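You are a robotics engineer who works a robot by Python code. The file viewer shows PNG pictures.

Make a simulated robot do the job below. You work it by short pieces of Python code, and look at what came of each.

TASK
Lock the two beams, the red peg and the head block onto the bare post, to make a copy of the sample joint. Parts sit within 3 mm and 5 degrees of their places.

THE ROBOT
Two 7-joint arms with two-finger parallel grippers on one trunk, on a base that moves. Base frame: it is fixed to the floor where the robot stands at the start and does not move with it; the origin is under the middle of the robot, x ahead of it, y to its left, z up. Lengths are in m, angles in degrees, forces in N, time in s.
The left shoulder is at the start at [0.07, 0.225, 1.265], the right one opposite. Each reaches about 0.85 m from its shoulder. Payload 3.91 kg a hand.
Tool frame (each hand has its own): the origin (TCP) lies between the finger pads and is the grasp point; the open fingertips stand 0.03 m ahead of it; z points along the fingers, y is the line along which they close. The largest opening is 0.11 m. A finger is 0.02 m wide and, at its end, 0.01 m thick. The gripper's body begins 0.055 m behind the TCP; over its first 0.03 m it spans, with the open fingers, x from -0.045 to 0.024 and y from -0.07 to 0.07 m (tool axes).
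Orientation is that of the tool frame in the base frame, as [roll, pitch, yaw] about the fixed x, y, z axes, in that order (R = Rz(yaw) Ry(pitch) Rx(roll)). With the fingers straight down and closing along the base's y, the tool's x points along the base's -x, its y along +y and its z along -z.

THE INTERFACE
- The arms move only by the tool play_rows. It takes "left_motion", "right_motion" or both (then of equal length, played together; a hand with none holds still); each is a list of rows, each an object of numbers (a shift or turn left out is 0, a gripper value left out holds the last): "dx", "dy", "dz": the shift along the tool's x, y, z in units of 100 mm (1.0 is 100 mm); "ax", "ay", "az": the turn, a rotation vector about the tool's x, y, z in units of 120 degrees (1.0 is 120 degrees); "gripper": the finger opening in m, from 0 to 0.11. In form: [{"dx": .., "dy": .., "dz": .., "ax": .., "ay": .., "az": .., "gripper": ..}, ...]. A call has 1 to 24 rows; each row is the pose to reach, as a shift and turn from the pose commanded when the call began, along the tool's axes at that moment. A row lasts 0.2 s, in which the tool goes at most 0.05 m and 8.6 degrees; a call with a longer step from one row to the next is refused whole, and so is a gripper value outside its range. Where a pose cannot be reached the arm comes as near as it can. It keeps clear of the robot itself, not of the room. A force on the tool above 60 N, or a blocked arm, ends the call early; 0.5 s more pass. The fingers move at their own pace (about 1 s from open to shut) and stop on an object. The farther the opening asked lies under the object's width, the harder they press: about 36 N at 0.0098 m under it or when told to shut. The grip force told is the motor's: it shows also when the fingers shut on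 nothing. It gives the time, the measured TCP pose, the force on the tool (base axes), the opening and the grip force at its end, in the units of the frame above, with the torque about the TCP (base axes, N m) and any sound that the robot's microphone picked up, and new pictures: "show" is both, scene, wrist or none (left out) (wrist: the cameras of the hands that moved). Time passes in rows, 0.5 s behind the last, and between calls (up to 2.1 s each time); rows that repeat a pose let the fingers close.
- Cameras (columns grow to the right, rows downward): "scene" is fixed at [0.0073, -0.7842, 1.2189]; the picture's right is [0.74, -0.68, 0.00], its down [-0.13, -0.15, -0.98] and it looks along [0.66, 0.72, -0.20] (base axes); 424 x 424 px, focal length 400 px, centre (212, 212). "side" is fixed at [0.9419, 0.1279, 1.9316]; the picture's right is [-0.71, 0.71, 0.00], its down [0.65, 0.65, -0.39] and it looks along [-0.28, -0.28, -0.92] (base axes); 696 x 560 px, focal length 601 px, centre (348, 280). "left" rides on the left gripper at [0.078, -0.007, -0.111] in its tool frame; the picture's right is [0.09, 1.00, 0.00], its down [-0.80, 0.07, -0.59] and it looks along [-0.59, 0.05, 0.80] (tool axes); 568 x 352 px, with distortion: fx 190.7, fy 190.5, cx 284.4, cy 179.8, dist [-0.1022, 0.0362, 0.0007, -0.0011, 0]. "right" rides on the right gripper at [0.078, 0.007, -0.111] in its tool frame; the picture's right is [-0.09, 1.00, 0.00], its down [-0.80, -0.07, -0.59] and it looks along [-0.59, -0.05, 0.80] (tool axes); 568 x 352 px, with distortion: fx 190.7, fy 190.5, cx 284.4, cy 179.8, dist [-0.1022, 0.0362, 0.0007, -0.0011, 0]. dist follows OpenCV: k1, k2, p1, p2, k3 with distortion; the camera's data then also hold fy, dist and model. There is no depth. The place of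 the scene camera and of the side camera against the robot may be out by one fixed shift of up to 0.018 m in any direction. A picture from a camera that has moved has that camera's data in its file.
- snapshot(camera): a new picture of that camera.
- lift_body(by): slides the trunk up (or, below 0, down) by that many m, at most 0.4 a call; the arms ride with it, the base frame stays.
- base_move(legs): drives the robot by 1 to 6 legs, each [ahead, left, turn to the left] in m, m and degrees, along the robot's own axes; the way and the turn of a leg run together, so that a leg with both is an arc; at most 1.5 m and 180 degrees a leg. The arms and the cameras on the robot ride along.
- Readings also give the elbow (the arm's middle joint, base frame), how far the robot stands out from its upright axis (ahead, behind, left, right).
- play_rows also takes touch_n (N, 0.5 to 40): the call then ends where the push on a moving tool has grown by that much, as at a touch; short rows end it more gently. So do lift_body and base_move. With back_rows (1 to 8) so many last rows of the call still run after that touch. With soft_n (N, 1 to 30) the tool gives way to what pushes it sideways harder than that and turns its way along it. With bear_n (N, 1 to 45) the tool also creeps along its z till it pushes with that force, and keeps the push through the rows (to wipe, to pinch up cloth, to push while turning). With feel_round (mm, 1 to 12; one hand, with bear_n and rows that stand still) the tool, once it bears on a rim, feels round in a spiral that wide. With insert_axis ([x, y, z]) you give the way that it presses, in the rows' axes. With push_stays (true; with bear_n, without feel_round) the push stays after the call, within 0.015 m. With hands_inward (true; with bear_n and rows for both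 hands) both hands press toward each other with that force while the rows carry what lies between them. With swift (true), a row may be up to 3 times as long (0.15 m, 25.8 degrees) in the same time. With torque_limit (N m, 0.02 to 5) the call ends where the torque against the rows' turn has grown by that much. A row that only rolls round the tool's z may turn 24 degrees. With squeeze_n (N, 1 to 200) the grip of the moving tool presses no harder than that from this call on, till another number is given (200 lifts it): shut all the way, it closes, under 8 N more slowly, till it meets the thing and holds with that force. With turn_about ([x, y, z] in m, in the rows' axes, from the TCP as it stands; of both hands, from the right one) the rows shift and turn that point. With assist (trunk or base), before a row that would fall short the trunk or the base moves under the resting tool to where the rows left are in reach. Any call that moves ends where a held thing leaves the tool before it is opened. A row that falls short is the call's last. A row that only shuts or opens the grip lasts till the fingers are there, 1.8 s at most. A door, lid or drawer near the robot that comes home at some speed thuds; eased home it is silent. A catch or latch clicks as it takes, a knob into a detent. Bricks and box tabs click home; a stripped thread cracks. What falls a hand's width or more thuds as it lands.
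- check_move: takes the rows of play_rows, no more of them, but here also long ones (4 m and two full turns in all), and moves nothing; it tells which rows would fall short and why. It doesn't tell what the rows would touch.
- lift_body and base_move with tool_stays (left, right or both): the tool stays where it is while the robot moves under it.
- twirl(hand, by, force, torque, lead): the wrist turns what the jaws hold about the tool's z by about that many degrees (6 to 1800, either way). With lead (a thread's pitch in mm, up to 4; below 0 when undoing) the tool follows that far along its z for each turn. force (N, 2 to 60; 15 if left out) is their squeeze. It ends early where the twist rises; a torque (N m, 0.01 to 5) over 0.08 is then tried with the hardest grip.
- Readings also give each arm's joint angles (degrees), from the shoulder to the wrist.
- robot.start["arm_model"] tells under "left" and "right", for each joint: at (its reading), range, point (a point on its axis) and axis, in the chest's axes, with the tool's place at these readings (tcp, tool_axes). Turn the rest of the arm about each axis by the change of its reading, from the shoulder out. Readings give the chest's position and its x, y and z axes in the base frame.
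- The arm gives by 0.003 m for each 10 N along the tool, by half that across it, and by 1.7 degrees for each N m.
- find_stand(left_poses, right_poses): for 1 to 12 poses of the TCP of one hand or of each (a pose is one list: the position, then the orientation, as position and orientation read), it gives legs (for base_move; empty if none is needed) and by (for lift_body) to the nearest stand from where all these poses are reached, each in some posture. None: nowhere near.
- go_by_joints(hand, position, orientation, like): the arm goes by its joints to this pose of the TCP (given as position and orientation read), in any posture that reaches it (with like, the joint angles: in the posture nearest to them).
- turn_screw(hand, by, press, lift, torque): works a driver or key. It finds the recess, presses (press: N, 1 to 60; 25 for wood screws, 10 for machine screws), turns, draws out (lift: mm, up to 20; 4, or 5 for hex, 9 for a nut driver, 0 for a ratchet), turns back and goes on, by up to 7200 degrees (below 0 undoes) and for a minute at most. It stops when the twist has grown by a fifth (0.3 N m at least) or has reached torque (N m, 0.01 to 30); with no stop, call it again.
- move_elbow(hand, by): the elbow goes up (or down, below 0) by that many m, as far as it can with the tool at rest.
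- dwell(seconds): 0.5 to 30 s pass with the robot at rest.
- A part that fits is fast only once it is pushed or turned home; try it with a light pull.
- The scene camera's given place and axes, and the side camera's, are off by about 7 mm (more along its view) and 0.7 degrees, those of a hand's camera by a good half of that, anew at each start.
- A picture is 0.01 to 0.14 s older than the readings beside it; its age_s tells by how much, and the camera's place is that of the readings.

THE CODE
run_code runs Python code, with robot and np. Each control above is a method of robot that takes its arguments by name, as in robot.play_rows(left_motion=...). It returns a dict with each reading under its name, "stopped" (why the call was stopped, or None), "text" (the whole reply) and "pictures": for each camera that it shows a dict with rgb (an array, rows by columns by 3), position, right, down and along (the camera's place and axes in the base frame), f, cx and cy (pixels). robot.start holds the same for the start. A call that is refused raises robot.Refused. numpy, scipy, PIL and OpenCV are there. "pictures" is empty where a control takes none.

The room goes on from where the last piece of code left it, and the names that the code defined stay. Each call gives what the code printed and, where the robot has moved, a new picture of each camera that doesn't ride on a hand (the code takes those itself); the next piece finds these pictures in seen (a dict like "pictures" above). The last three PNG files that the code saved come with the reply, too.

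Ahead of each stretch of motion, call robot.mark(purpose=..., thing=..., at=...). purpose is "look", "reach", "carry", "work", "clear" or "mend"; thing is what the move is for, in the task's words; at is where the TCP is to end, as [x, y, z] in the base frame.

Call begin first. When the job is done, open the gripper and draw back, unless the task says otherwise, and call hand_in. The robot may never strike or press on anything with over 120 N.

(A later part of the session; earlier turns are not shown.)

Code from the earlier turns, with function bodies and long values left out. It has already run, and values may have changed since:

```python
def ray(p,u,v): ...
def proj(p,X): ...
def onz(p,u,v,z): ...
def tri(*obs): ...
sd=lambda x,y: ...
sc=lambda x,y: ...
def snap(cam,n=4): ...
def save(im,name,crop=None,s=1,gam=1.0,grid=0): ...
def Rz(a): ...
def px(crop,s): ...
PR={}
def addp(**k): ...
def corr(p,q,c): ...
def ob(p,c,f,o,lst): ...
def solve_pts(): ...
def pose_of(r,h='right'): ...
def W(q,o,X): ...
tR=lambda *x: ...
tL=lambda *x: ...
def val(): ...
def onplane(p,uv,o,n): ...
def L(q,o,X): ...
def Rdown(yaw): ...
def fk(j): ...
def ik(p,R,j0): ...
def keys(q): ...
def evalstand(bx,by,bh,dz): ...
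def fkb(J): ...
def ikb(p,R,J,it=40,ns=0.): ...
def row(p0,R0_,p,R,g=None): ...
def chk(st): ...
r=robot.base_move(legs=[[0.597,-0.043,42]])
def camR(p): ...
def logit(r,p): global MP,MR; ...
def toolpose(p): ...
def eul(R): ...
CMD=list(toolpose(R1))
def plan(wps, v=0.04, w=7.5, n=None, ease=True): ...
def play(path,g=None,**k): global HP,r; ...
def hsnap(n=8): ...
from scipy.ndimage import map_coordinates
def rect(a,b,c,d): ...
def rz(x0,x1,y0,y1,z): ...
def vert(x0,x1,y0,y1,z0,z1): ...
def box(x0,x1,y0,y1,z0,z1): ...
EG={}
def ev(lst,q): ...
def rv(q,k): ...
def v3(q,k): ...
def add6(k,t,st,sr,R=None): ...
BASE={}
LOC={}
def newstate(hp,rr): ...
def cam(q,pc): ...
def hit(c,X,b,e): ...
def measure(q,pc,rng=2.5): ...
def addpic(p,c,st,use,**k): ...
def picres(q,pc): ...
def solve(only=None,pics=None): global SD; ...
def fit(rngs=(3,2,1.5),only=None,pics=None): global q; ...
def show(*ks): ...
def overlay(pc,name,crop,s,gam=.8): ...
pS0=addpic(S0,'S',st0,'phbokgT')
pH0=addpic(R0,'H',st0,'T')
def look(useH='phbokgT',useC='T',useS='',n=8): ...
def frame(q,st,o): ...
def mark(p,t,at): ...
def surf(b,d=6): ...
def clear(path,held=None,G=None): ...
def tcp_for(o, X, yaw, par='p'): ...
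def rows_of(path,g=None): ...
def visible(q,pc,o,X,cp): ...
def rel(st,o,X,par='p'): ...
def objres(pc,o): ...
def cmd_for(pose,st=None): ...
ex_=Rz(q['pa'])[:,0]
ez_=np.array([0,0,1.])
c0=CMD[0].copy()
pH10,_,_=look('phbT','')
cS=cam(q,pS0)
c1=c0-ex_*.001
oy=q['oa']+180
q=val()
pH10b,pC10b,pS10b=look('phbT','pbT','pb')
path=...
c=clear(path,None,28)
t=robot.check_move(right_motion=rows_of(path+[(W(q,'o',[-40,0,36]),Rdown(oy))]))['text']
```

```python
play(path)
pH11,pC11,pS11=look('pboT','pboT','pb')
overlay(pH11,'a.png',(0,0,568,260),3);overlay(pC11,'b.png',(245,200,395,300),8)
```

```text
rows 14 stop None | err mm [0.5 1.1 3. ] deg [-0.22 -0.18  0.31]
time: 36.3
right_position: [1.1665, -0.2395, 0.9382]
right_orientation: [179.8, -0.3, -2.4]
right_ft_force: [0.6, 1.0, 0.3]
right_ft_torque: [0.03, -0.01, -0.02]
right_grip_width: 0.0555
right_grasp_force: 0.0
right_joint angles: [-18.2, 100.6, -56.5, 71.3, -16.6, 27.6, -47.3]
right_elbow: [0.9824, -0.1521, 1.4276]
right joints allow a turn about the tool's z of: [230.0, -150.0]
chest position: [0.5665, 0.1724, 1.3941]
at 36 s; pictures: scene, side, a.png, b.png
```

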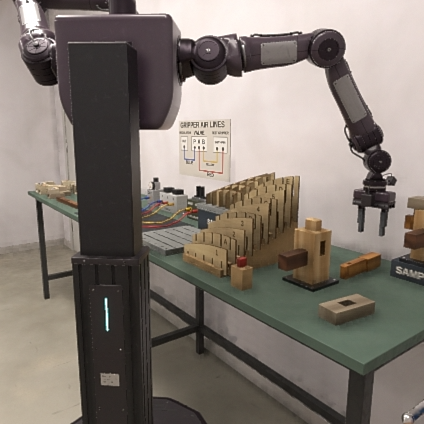

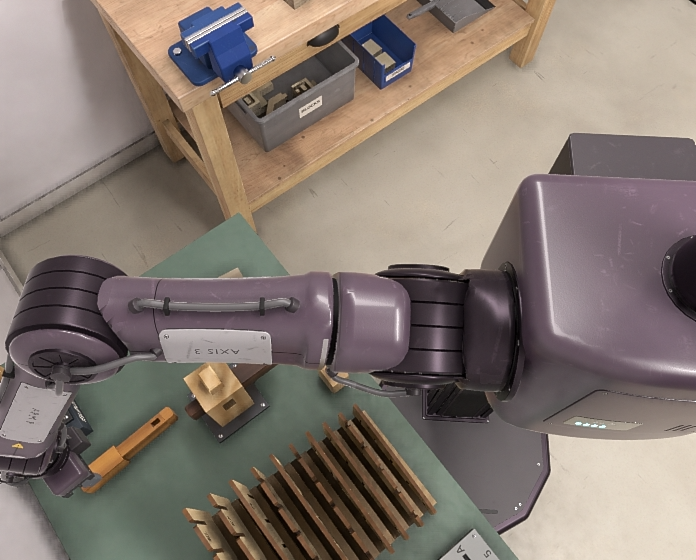

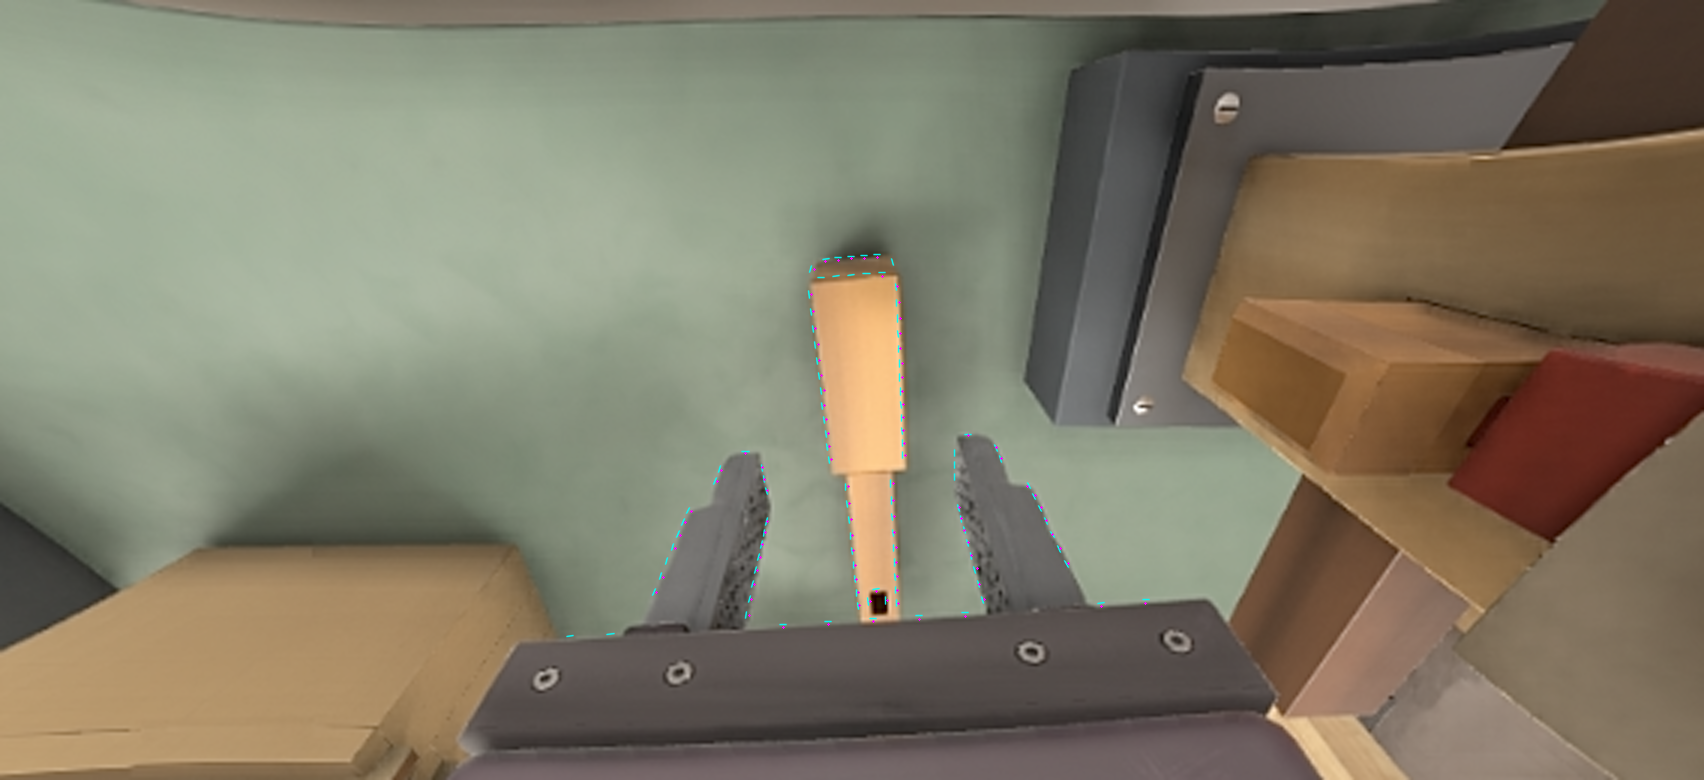

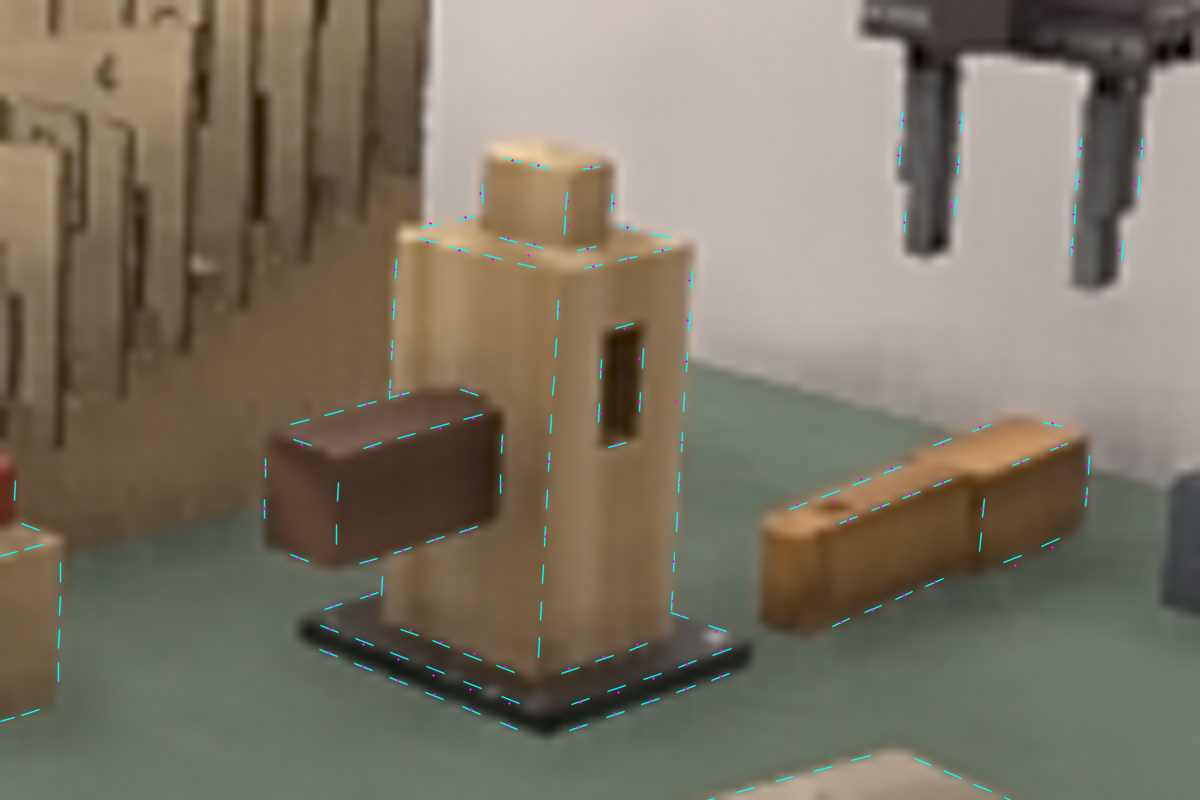

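```python
EG['o']+=[('0,ob_,oH','0,oW,oH'),('0,-ob_,oH','0,-oW,oH')]
f=px((0,0),3);pH11['pts']+=[('o','0,-oW,oH',f(832,473),.4),('o','0,oW,oH',f(907,469),.4)]
fit((2,1.5));show('o','Q','z0','s11')
tg=cmd_for((W(q,'o',[-40,0,36]),Rdown(q['oa']+180)))
path=plan([tg],v=.028);clear(path,None,28)
play(path)
pH12,_,_=look('oT','')
fit((3,1.5),only=['s12'],pics=[pH12]);show('s12')
R,t=frame(q,pH12['st'],'T');print(L(q,'o',t/1000),eul(R))
overlay(pH12,'a.png',(0,0,568,260),3);save(pH11['p'],'b.png',(390,80,568,200),8,.7)
```

```text
[('Ss0', 304, 0.11), ('Cs0', 226, 0.13), ('Hs0', 57, 0.1), ('Hs1', 236, 0.13), ('Cs1', 17, 0.06), ('Hs2', 209, 0.15), ('Cs2', 102, 0.17), ('Ss2', 104, 0.14), ('Hs3', 215, 0.13), ('Cs3', 102, 0.16), ('Hs4', 187, 0.16), ('Hs5', 262, 0.13), ('Cs5', 115, 0.15), ('Ss5', 50, 0.09), ('Hs6', 178, 0.14), ('Cs6', 106, 0.15), ('Ss6', 84, 0.11), ('Hs7', 229, 0.17), ('Cs7', 96, 0.16), ('Ss7', 54, 0.15), ('Hs8', 176, 0.13), ('Cs8', 83, 0.14), ('Ss8', 53, 0.17), ('Hs9', 168, 0.12), ('Hs10', 187, 0.12), ('Cs10', 91, 0.14), ('Ss10', 55, 0.16), ('Hs11', 108, 0.09), ('Cs11', 129, 0.13), ('Ss11', 33, 0.1)]
{'z0': (799.74, 0.44), 'ox': (1127.08, 0.38), 'oy': (-239.44, 0.2), 'oa': (177.2, 0.06), 'ol': (110.62, 0.9), 'o1': (69.24, 0.46), 'o2': (85.18, 0.47), 'ow': (4.47, 0.17), 'oH': (38.61, 0.19), 'oW': (15.84, 0.07), 'oL': (79.92, 0.31), 'ob_': (10.0, 0.06), 'Qtx': (-35.6, 0.23), 'Qrx': (0.13, 0.41), 'Qty': (-0.05, 0.26), 'Qry': (-0.75, 0.34), 'Qtz': (60.28, 0.35), 'Qrz': (0.27, 0.12), 's11tx': (0.27, 0.3), 's11rx': (0.02, 0.06), 's11ty': (0.42, 0.23), 's11ry': (-0.0, 0.06), 's11tz': (-0.1, 0.36), 's11rz': (-0.0, 0.05)}
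clearances {('hand', 'o'): (10.9, 5), ('hand', 'sample'): (17.1, 5)}
rows 5 stop None | err mm [2.  1.7 3.9] deg [-0.24 -0.27  0.61]
time: 38.5
right_position: [1.1696, -0.2405, 0.8353]
right_orientation: [-180.0, -0.1, -2.4]
right_ft_force: [-0.8, 0.1, 0.7]
right_ft_torque: [-0.03, -0.04, 0.01]
right_grip_width: 0.0555
right_grasp_force: 0.1
right_joint angles: [-2.7, 73.2, -48.4, 41.3, -39.9, 21.6, -76.5]
right_elbow: [0.9589, -0.1508, 1.292]
right joints allow a turn about the tool's z of: [360.0, -120.0]
chest position: [0.5665, 0.1725, 1.3941]
[('Hs12', 85, 0.2)]
{'s12tx': (0.6, 0.12), 's12rx': (0.01, 0.06), 's12ty': (-0.3, 0.06), 's12ry': (0.0, 0.06), 's12tz': (-0.59, 0.27), 's12rz': (0.02, 0.06)}
[-41.8868  -0.1872  35.53  ] [179.9805  -0.081   -2.4749]
at 39 s; pictures: scene, side, a.png, b.png
```

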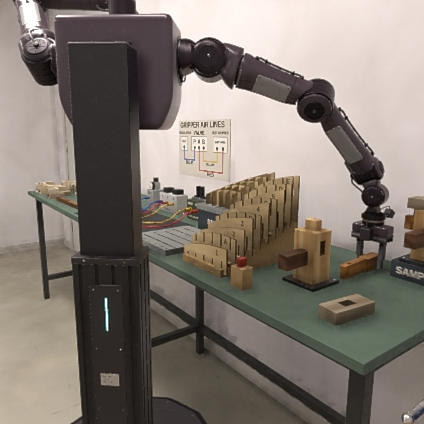

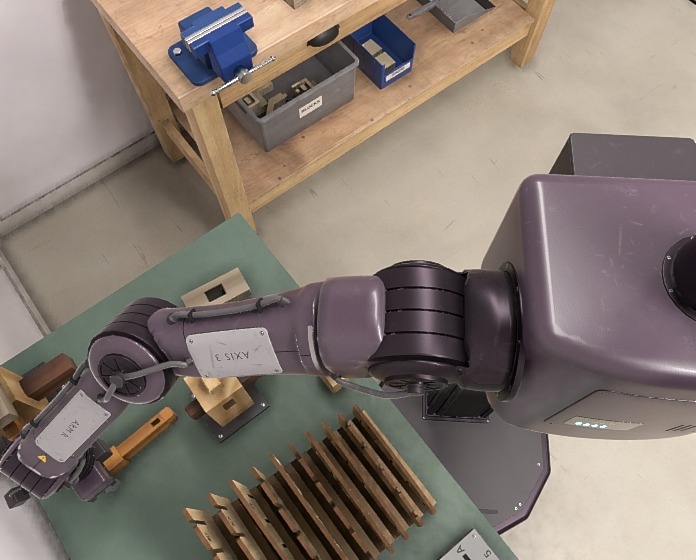

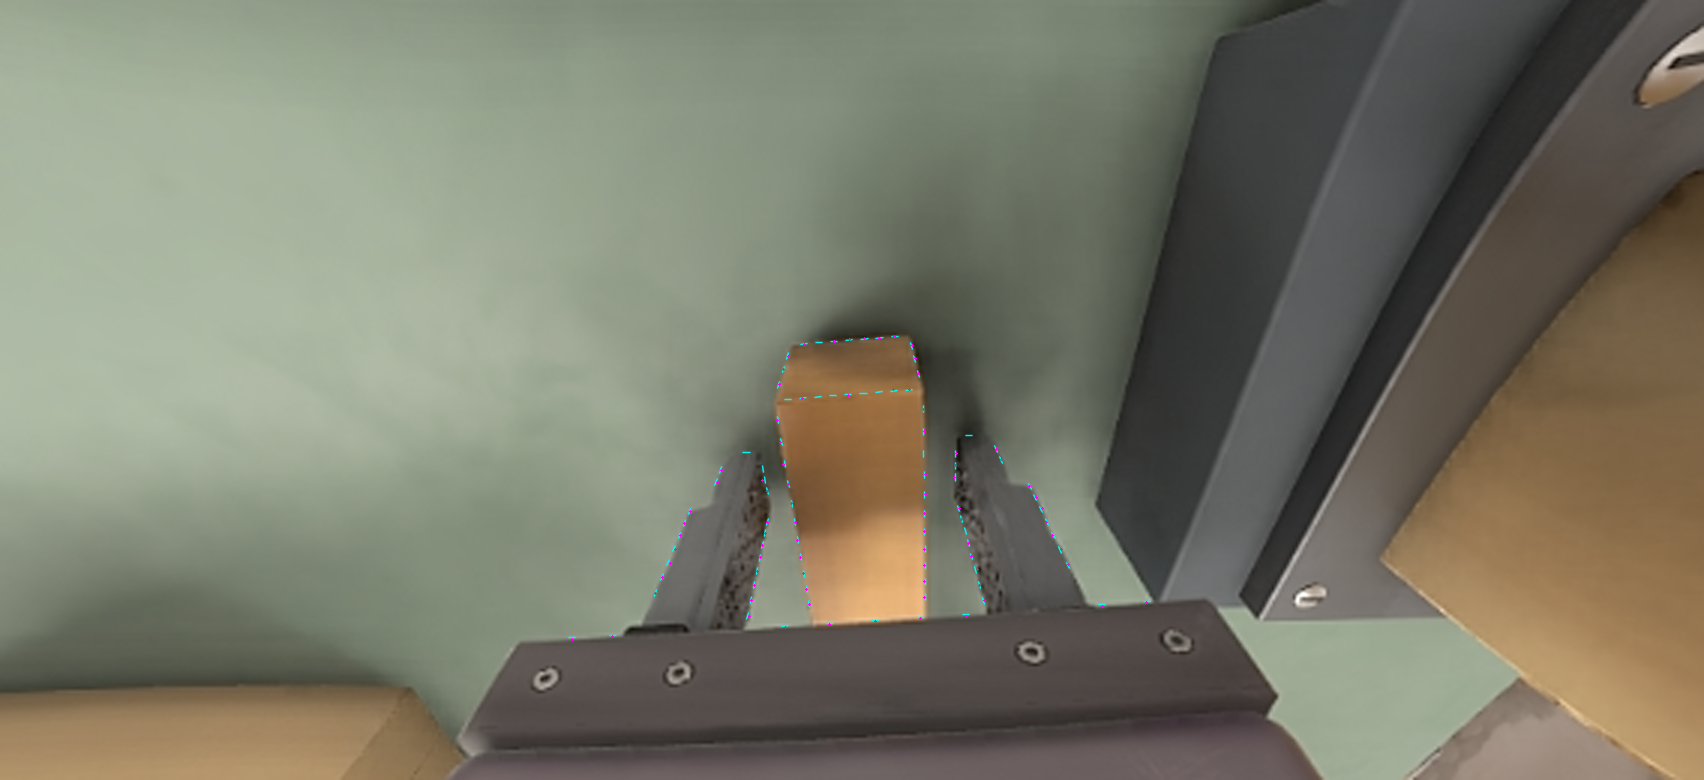

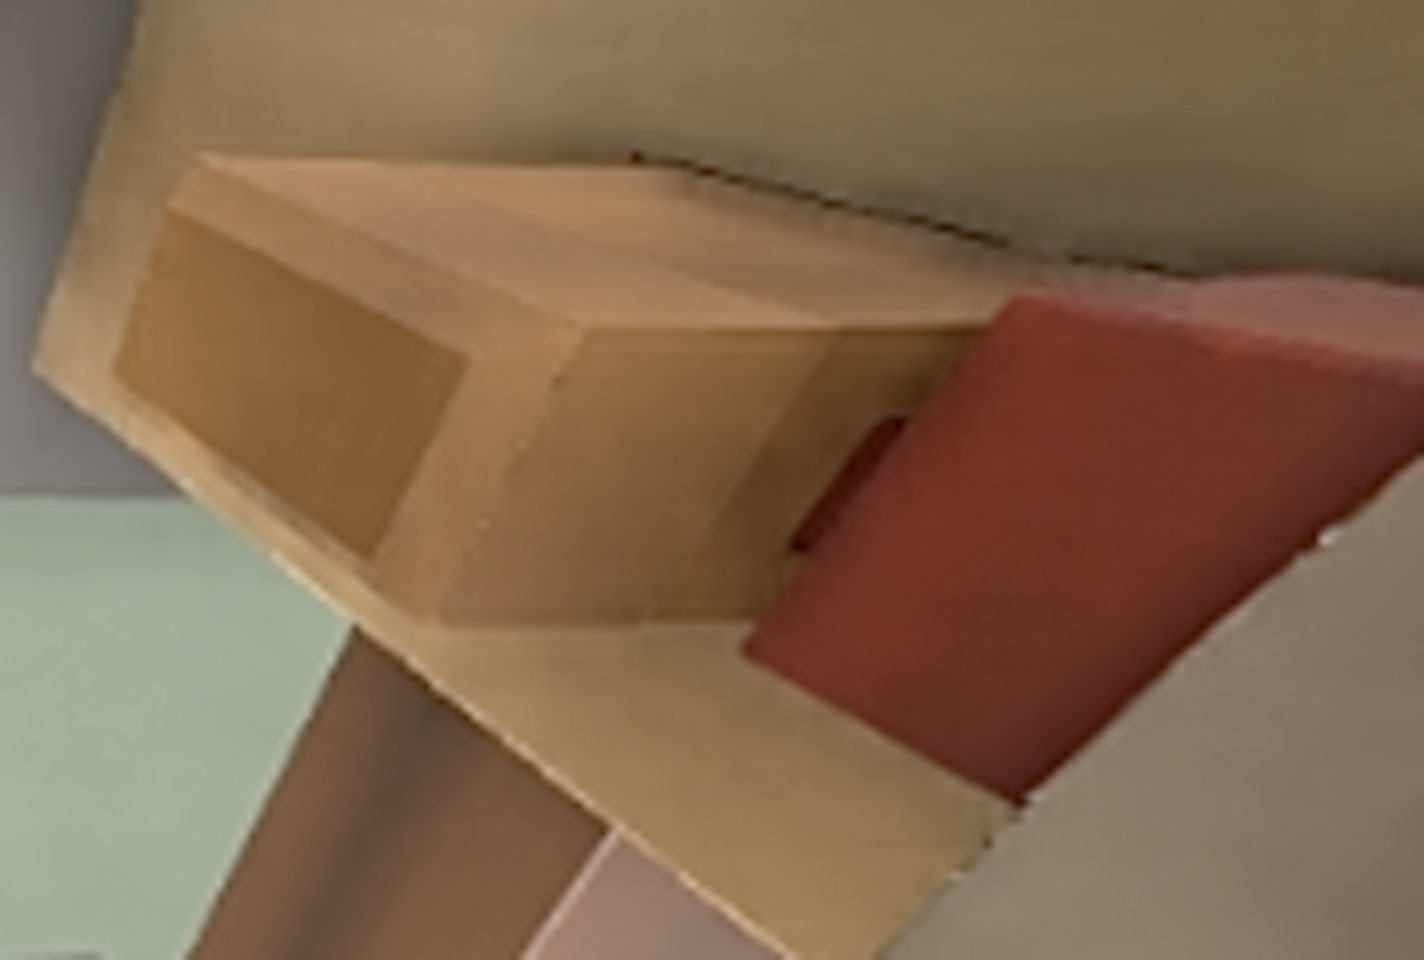

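```python
play([tuple(CMD)],0.0)
add6('U',(-41.9,0,35.5),2,.7,np.diag([-1.,1,-1]));LOC['o']=('T','U');q=val()
pH13,pC13,pS13=look('oT','o','o')
fit((3,1.5),only=['U'],pics=[pH13,pC13,pS13]);show('U')
zo=q['m2']+q['mh2']/2-q['oH']/2
pre=tcp_for('o',[0,-35-111-13,zo],90);pre=(pre[0]-[0,0,.001],pre[1]);pa=q['pa']
path=plan([(W(q,'p',[232,-28,95]),pa+4),(W(q,'p',[185,-78,160]),pa-2),(W(q,'p',[95,-160,160]),pa-35),(W(q,'p',[25,-203,135]),pa-75),pre],v=.036)
c=clear(path,'o');t=robot.check_move(right_motion=rows_of(path+[tcp_for('o',[0,-35,zo],90)]))['text'];print(t,len(path))
if c>9 and t=='every row is in reach' and .028<r['right_grip_width']<.034:
    mark('carry','orange beam',tcp_for('o',[0,-35,zo],90)[0])
    play(path)
    add6('V',v3(q,'Ut'),1,.7,BASE['U']);LOC['o']=('T','V')
    for i in 'xyz': PR['Vr'+i][0]=q['Ur'+i]
    pH14,pC14,pS14=look('phboT','pboT','pbo')
    fit((3,1.5));show('U','V','Q','s14','m','o')
    print(rel(pH14['st'],'o',[[q['ol'],0,q['oH']/2],[0,0,q['oH']/2]]),'mortise z',q['m2']+q['mh2']/2)
    overlay(pH14,'a.png',(0,0,568,260),3);overlay(pC14,'b.png',(265,190,395,320),8);overlay(pS14,'c.png',(120,270,290,450),6)
```

```text
rows 1 stop None | err mm [3.  2.9 4.1] deg [ 0.05 -0.38  0.28]
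time: 39.8
right_position: [1.1697, -0.2401, 0.8353]
right_orientation: [-179.8, -0.1, -2.8]
right_ft_force: [-1.6, 1.1, 3.3]
right_mean force: [-0.1, 0.12, 0.94]
right_ft_torque: [0.02, -0.16, 0.01]
right_grip_width: 0.0314
right_grasp_force: 36.2
right_joint angles: [-2.5, 73.0, -48.4, 40.9, -40.0, 21.9, -76.4]
right_elbow: [0.9624, -0.1532, 1.2918]
right joints allow a turn about the tool's z of: [360.0, -120.0]
chest position: [0.566, 0.1726, 1.3941]
[('Hs13', 64, 0.16), ('Cs13', 15, 0.17), ('Ss13', 34, 0.16)]
{'Utx': (-41.86, 0.16), 'Urx': (-0.9, 0.25), 'Uty': (1.12, 0.16), 'Ury': (0.1, 0.15), 'Utz': (35.45, 0.23), 'Urz': (-0.53, 0.07)}
clearances {('hand', 'sample'): (18.5, 1), ('held', 'p'): (13.6, 18), ('held', 'b'): (25.7, 2), ('held', 'sample'): (8.9, 8), ('held', 'h'): (58.2, 18)}
every row is in reach 18
at 40 s; pictures: scene, side
```

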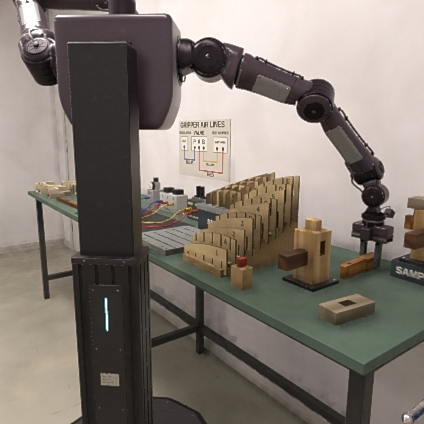

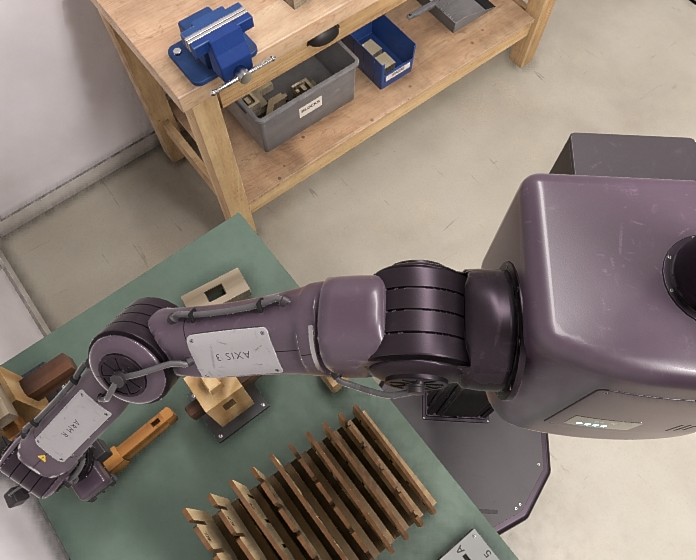

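```python
R,t=frame(q,pH13['st'],'T');CMD[:]=t/1000-[.0015,.001,.001],R
path=plan([(W(q,'p',[232,-26,100]),pa+4),(W(q,'p',[180,-75,195]),pa-2),(W(q,'p',[88,-160,185]),pa-35),(W(q,'p',[22,-203,140]),pa-75),pre],v=.038)
c=clear(path,'o');t=robot.check_move(right_motion=rows_of(path+[tcp_for('o',[0,-35,zo],90)]))['text'];print(t,len(path))
if c>10 and t=='every row is in reach':
    mark('carry','orange beam',tcp_for('o',[0,-35,zo],90)[0])
    play(path)
    add6('V',v3(q,'Ut'),1,.7,BASE['U']);LOC['o']=('T','V')
    for i in 'xyz': PR['Vr'+i][0]=q['Ur'+i]
    pH14,pC14,pS14=look('phboT','pboT','pbo')
    fit((3,1.5));show('U','V','Q','s14','m','o')
    print(rel(pH14['st'],'o',[[q['ol'],0,q['oH']/2],[0,0,q['oH']/2]]),'mortise z',q['m2']+q['mh2']/2)
    overlay(pH14,'a.png',(0,0,568,260),3);overlay(pC14,'b.png',(265,190,395,320),8);overlay(pS14,'c.png',(120,270,290,450),6)
```

```text
clearances {('hand', 'sample'): (20.5, 1), ('held', 'p'): (13.6, 19), ('held', 'b'): (23.6, 3), ('held', 'sample'): (16.0, 8), ('held', 'h'): (58.2, 19)}
every row is in reach 19
rows 19 stop None | err mm [-0.5  0.5  0.9] deg [0.03 0.18 0.09]
time: 44.7
right_position: [0.9109, -0.3833, 0.9207]
right_orientation: [-179.2, 0.2, -97.2]
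right_ft_force: [0.6, 0.3, -1.1]
right_ft_torque: [-0.06, 0.03, 0.0]
right_grip_width: 0.0314
right_grasp_force: 35.7
right_joint angles: [-2.0, 91.0, -129.6, 74.1, 43.5, 12.1, 60.4]
right_elbow: [0.9557, -0.1784, 1.3835]
right joints allow a turn about the tool's z of: [110.0, -230.0]
chest position: [0.5648, 0.1711, 1.3943]
[('Ss0', 304, 0.11), ('Cs0', 228, 0.13), ('Hs0', 57, 0.08), ('Hs1', 237, 0.13), ('Cs1', 17, 0.07), ('Hs2', 209, 0.14), ('Cs2', 104, 0.18), ('Ss2', 104, 0.14), ('Hs3', 215, 0.14), ('Cs3', 103, 0.18), ('Hs4', 187, 0.17), ('Hs5', 262, 0.13), ('Cs5', 116, 0.15), ('Ss5', 49, 0.08), ('Hs6', 178, 0.13), ('Cs6', 106, 0.14), ('Ss6', 84, 0.11), ('Hs7', 233, 0.16), ('Cs7', 95, 0.15), ('Ss7', 54, 0.15), ('Hs8', 180, 0.13), ('Cs8', 84, 0.14), ('Ss8', 53, 0.17), ('Hs9', 173, 0.13), ('Hs10', 191, 0.12), ('Cs10', 91, 0.14), ('Ss10', 55, 0.16), ('Hs11', 111, 0.1), ('Cs11', 130, 0.13), ('Ss11', 33, 0.11), ('Hs12', 85, 0.12), ('Hs13', 65, 0.12), ('Cs13', 15, 0.09), ('Ss13', 34, 0.17), ('Hs14', 145, 0.15), ('Cs14', 135, 0.14), ('Ss14', 54, 0.12)]
{'mw': (10.76, 0.02), 'm1': (59.51, 0.36), 'mh': (41.32, 0.27), 'm2': (84.69, 0.12), 'ox': (1126.68, 0.3), 'oy': (-239.33, 0.16), 'oa': (177.18, 0.06), 'ol': (110.43, 0.88), 'o1': (69.16, 0.38), 'o2': (84.99, 0.39), 'ow': (4.46, 0.16), 'oH': (38.75, 0.15), 'oW': (15.91, 0.04), 'oL': (80.0, 0.24), 'ob_': (9.99, 0.06), 'mh2': (41.27, 0.06), 'Qtx': (-35.65, 0.21), 'Qrx': (0.16, 0.36), 'Qty': (-0.05, 0.23), 'Qry': (-0.7, 0.29), 'Qtz': (60.15, 0.31), 'Qrz': (0.25, 0.11), 'Utx': (-41.91, 0.29), 'Urx': (-0.89, 0.26), 'Uty': (0.92, 0.23), 'Ury': (-0.09, 0.17), 'Utz': (35.77, 0.51), 'Urz': (-0.45, 0.14), 'Vtx': (-41.76, 0.28), 'Vrx': (-0.33, 0.34), 'Vty': (0.31, 0.38), 'Vry': (0.23, 0.14), 'Vtz': (35.65, 0.44), 'Vrz': (-0.08, 0.24), 's14tx':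 (1.14, 0.21), 's14rx': (0.05, 0.06), 's14ty': (0.21, 0.24), 's14ry': (-0.04, 0.05), 's14tz': (-0.33, 0.24), 's14rz': (-0.04, 0.05)}
(array([[   3.01,  -47.85,  104.67],
       [   2.22, -158.27,  104.79]]), array([-0.41,  0.06, 89.59])) mortise z 105.32165951389089
at 45 s; pictures: scene, side, a.png, b.png, c.png
```

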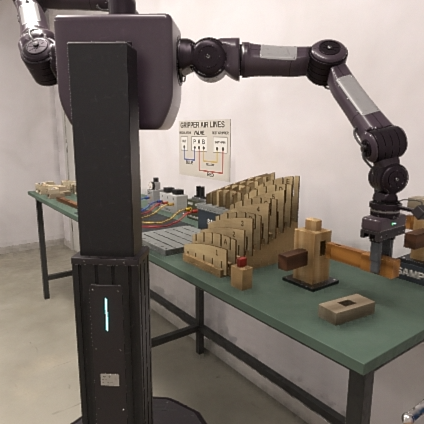

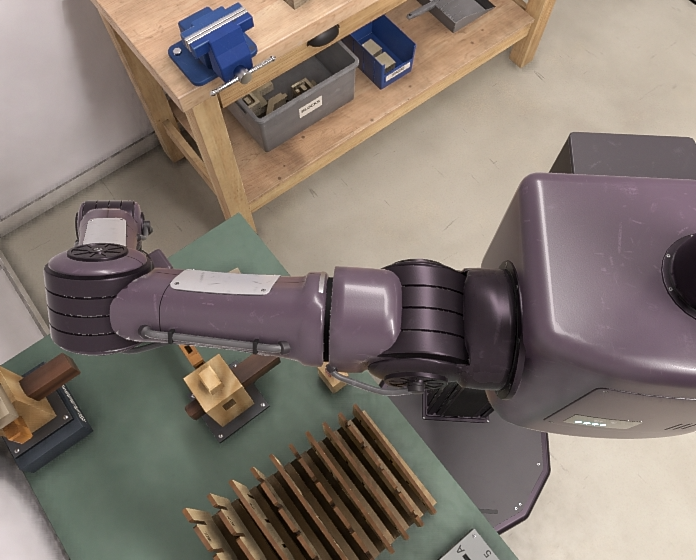

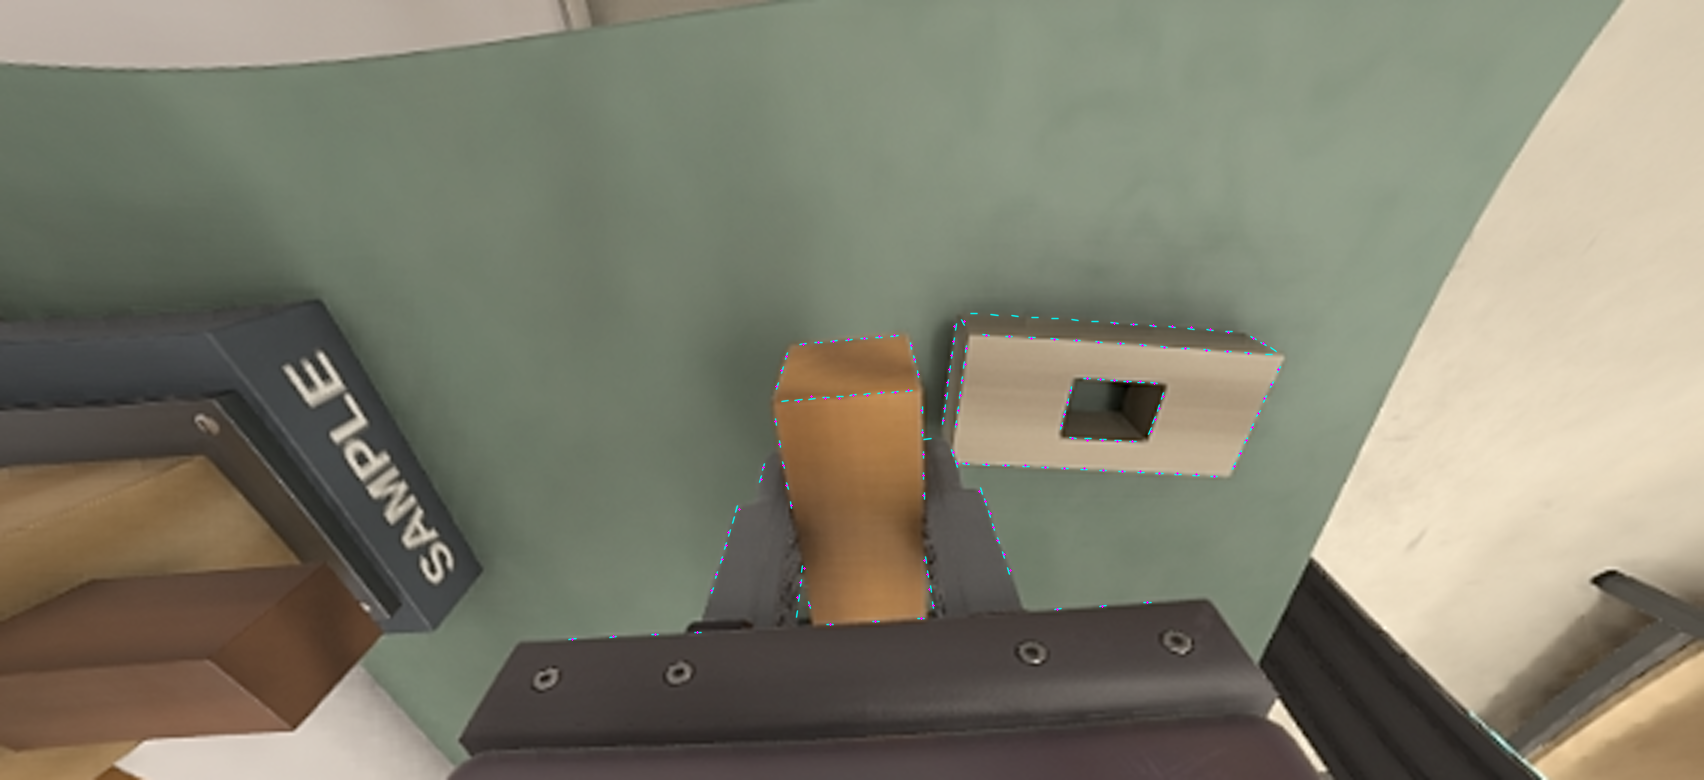

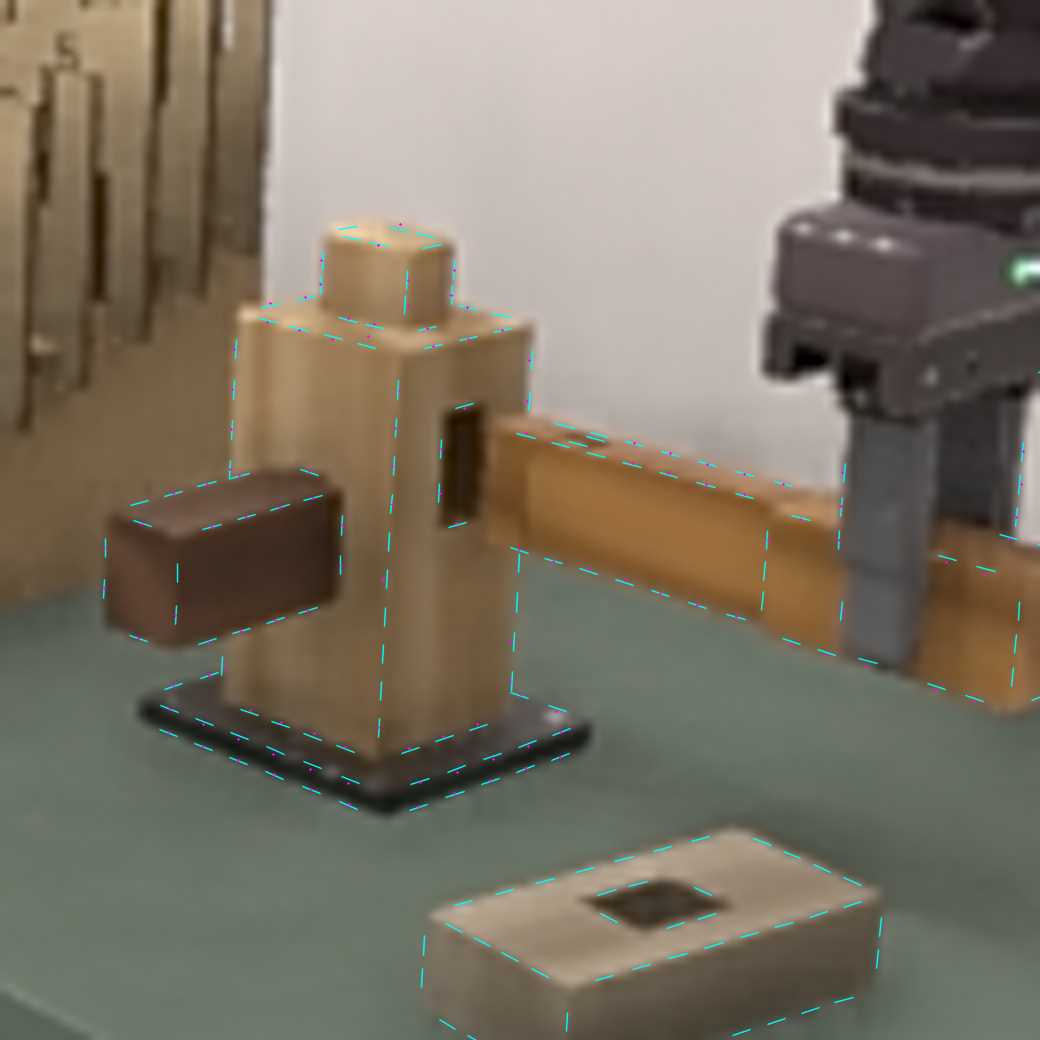

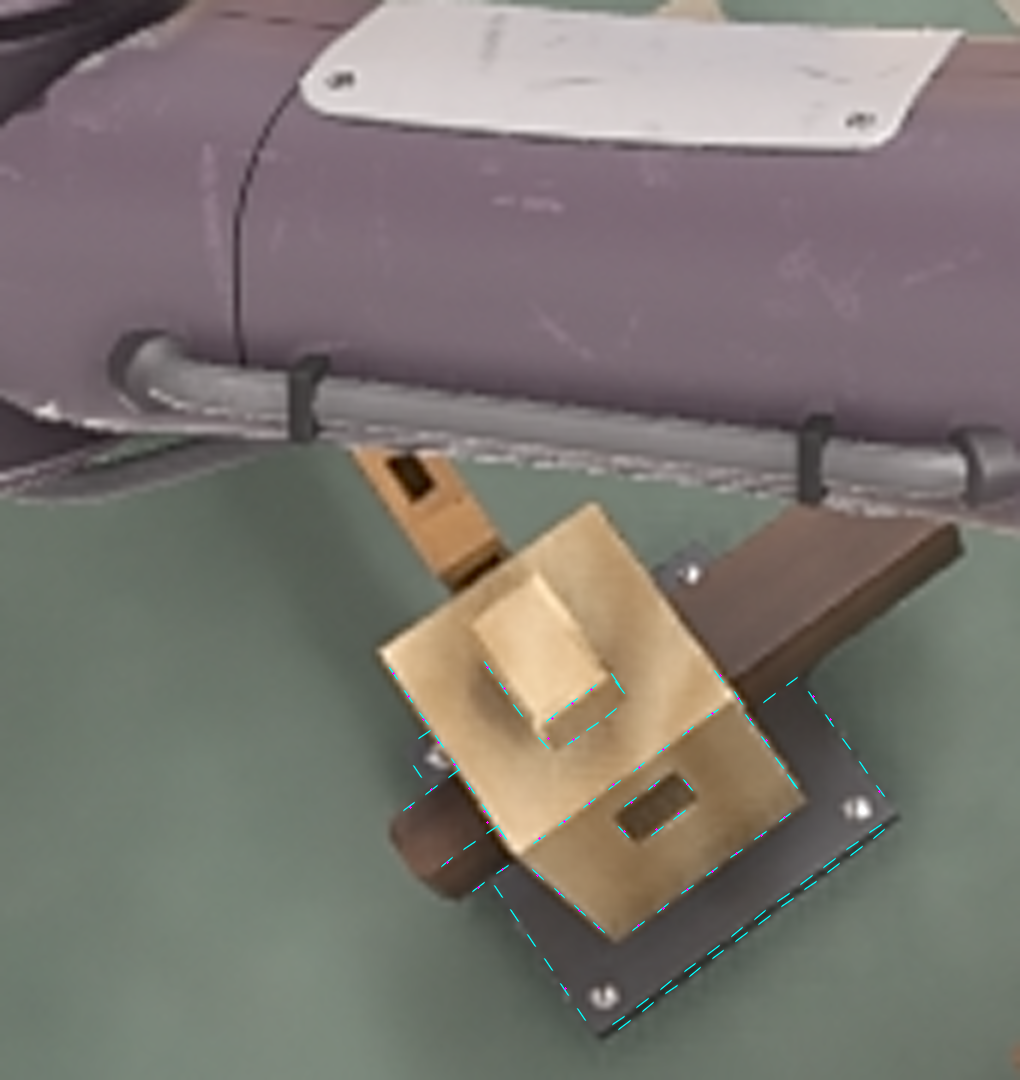

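```python
pS14['poly']=[(150,347),(200,348),(300,362),(300,450),(150,450)]
def rectify(pc,org,ax1,ax2,r1,r2,s=8,par='p',gam=.8):
    # picture resampled on a plane of the parent's frame (mm)
    R,t=frame(q,pc['st'],par);a=np.arange(r1[0],r1[1],1/s);b=np.arange(r2[0],r2[1],1/s)
    X=np.array(org,float)+a[None,:,None]*np.array(ax1)+b[:,None,None]*np.array(ax2);uv=proj(cam(q,pc),(X.reshape(-1,3)@R.T+t)/1000)
    im=np.stack([map_coordinates(pc['sp'][c],[uv[:,1],uv[:,0]],order=3,prefilter=False) for c in range(3)],1).reshape(len(b),len(a),3)
    return im,a,b
im,a,b=rectify(pS14,(0,0,124),(1,0,0),(0,1,0),(-20,25),(-72,-56));pr=im.mean(0);g=np.linalg.norm(np.gradient(pr,axis=0),axis=1)
print('tip edges x',a[a<2][g[a<2].argmax()],a[a>2][g[a>2].argmax()])
im,a,b=rectify(pS14,(0,0,149.3),(1,0,0),(0,1,0),(-45,45),(-33,-20));pr=im.mean(0);g=np.linalg.norm(np.gradient(pr,axis=0),axis=1)
print('post edges x',a[a<-25][g[a<-25].argmax()],a[a>25][g[a>25].argmax()])
fit((1.5,));print(rel(pH14['st'],'o',[[q['ol'],0,q['oH']/2],[0,0,q['oH']/2]]));show('V','Q')
```

```text
tip edges x -8.375 12.0
post edges x -34.625 34.625
[('Ss0', 304, 0.11), ('Cs0', 228, 0.13), ('Hs0', 57, 0.08), ('Hs1', 237, 0.13), ('Cs1', 17, 0.07), ('Hs2', 208, 0.15), ('Cs2', 104, 0.19), ('Ss2', 104, 0.13), ('Hs3', 215, 0.14), ('Cs3', 103, 0.18), ('Hs4', 187, 0.17), ('Hs5', 262, 0.13), ('Cs5', 116, 0.15), ('Ss5', 49, 0.08), ('Hs6', 183, 0.12), ('Cs6', 106, 0.14), ('Ss6', 84, 0.11), ('Hs7', 227, 0.17), ('Cs7', 95, 0.15), ('Ss7', 52, 0.14), ('Hs8', 180, 0.13), ('Cs8', 80, 0.14), ('Ss8', 53, 0.17), ('Hs9', 173, 0.13), ('Hs10', 191, 0.12), ('Cs10', 91, 0.14), ('Ss10', 55, 0.16), ('Hs11', 110, 0.1), ('Cs11', 130, 0.13), ('Ss11', 31, 0.1), ('Hs12', 85, 0.11), ('Hs13', 64, 0.12), ('Cs13', 15, 0.09), ('Ss13', 34, 0.17), ('Hs14',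 145, 0.14), ('Cs14', 134, 0.13), ('Ss14', 101, 0.12)]
(array([[   2.26,  -47.97,  104.94],
       [   1.88, -158.37,  104.98]]), array([-0.45,  0.02, 89.8 ]))
{'Qtx': (-35.66, 0.2), 'Qrx': (0.1, 0.28), 'Qty': (-0.08, 0.19), 'Qry': (-0.69, 0.29), 'Qtz': (60.17, 0.3), 'Qrz': (0.26, 0.1), 'Vtx': (-41.72, 0.28), 'Vrx': (-0.3, 0.32), 'Vty': (0.55, 0.23), 'Vry': (0.19, 0.14), 'Vtz': (35.49, 0.42), 'Vrz': (-0.3, 0.11)}
at 45 s; pictures: none, as the robot has not moved
```

```python
zo=q['m2']+q['mh2']/2-q['oH']/2-.2
path=[cmd_for(tcp_for('o',[0.1,y,zo],90)) for y in(-154,-149,-144,-138,-130,-120,-110,-100,-90,-80,-70,-60,-52,-45,-40,-37,-35,-33)]
clear(path,'o')
play(path,touch_n=9)
pH15,pC15,pS15=look('phboT','pboT','pbo')
fit((3,1.5),only=['s15'],pics=[pH15,pC15,pS15]);show('s15')
print(rel(pH15['st'],'o',[[q['ol'],0,q['oH']/2],[0,0,q['oH']/2]]))
overlay(pH15,'a.png',(0,0,568,260),3);overlay(pC15,'b.png',(265,190,395,320),8);overlay(pS15,'c.png',(140,310,300,460),6)
```

```text
clearances {('held', 'p'): (0.0, 3), ('held', 'h'): (58.1, 4), ('held', 'b'): (0.0, 7), ('hand', 'p'): (11.9, 18), ('hand', 'b'): (50.6, 18)}
rows 18 stop None | err mm [-0.4 -1.8  0.3] deg [-0.29  0.02  0.19]
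time: 50.5
right_position: [0.9241, -0.2584, 0.9214]
right_orientation: [-179.5, -0.1, -97.0]
right_ft_force: [0.3, -2.2, -0.1]
right_ft_torque: [-0.04, 0.04, -0.02]
right_grip_width: 0.0314
right_grasp_force: 35.8
right_joint angles: [-0.7, 105.6, -107.6, 101.9, 18.0, 3.7, 45.7]
right_elbow: [0.96, -0.1701, 1.4571]
right joints allow a turn about the tool's z of: [130.0, -220.0]
chest position: [0.5649, 0.1709, 1.3945]
[('Hs15', 122, 0.2), ('Cs15', 102, 0.14), ('Ss15', 63, 0.14)]
{'s15tx': (0.35, 0.11), 's15rx': (0.04, 0.05), 's15ty': (-0.01, 0.13), 's15ry': (0.03, 0.05), 's15tz': (-0.24, 0.15), 's15rz': (-0.01, 0.04)}
(array([[ -0.75,  76.02, 104.37],
       [ -0.5 , -34.38, 104.98]]), array([-0.12,  0.32, 90.13]))
at 50 s; pictures: scene, side, a.png, b.png, c.png
```

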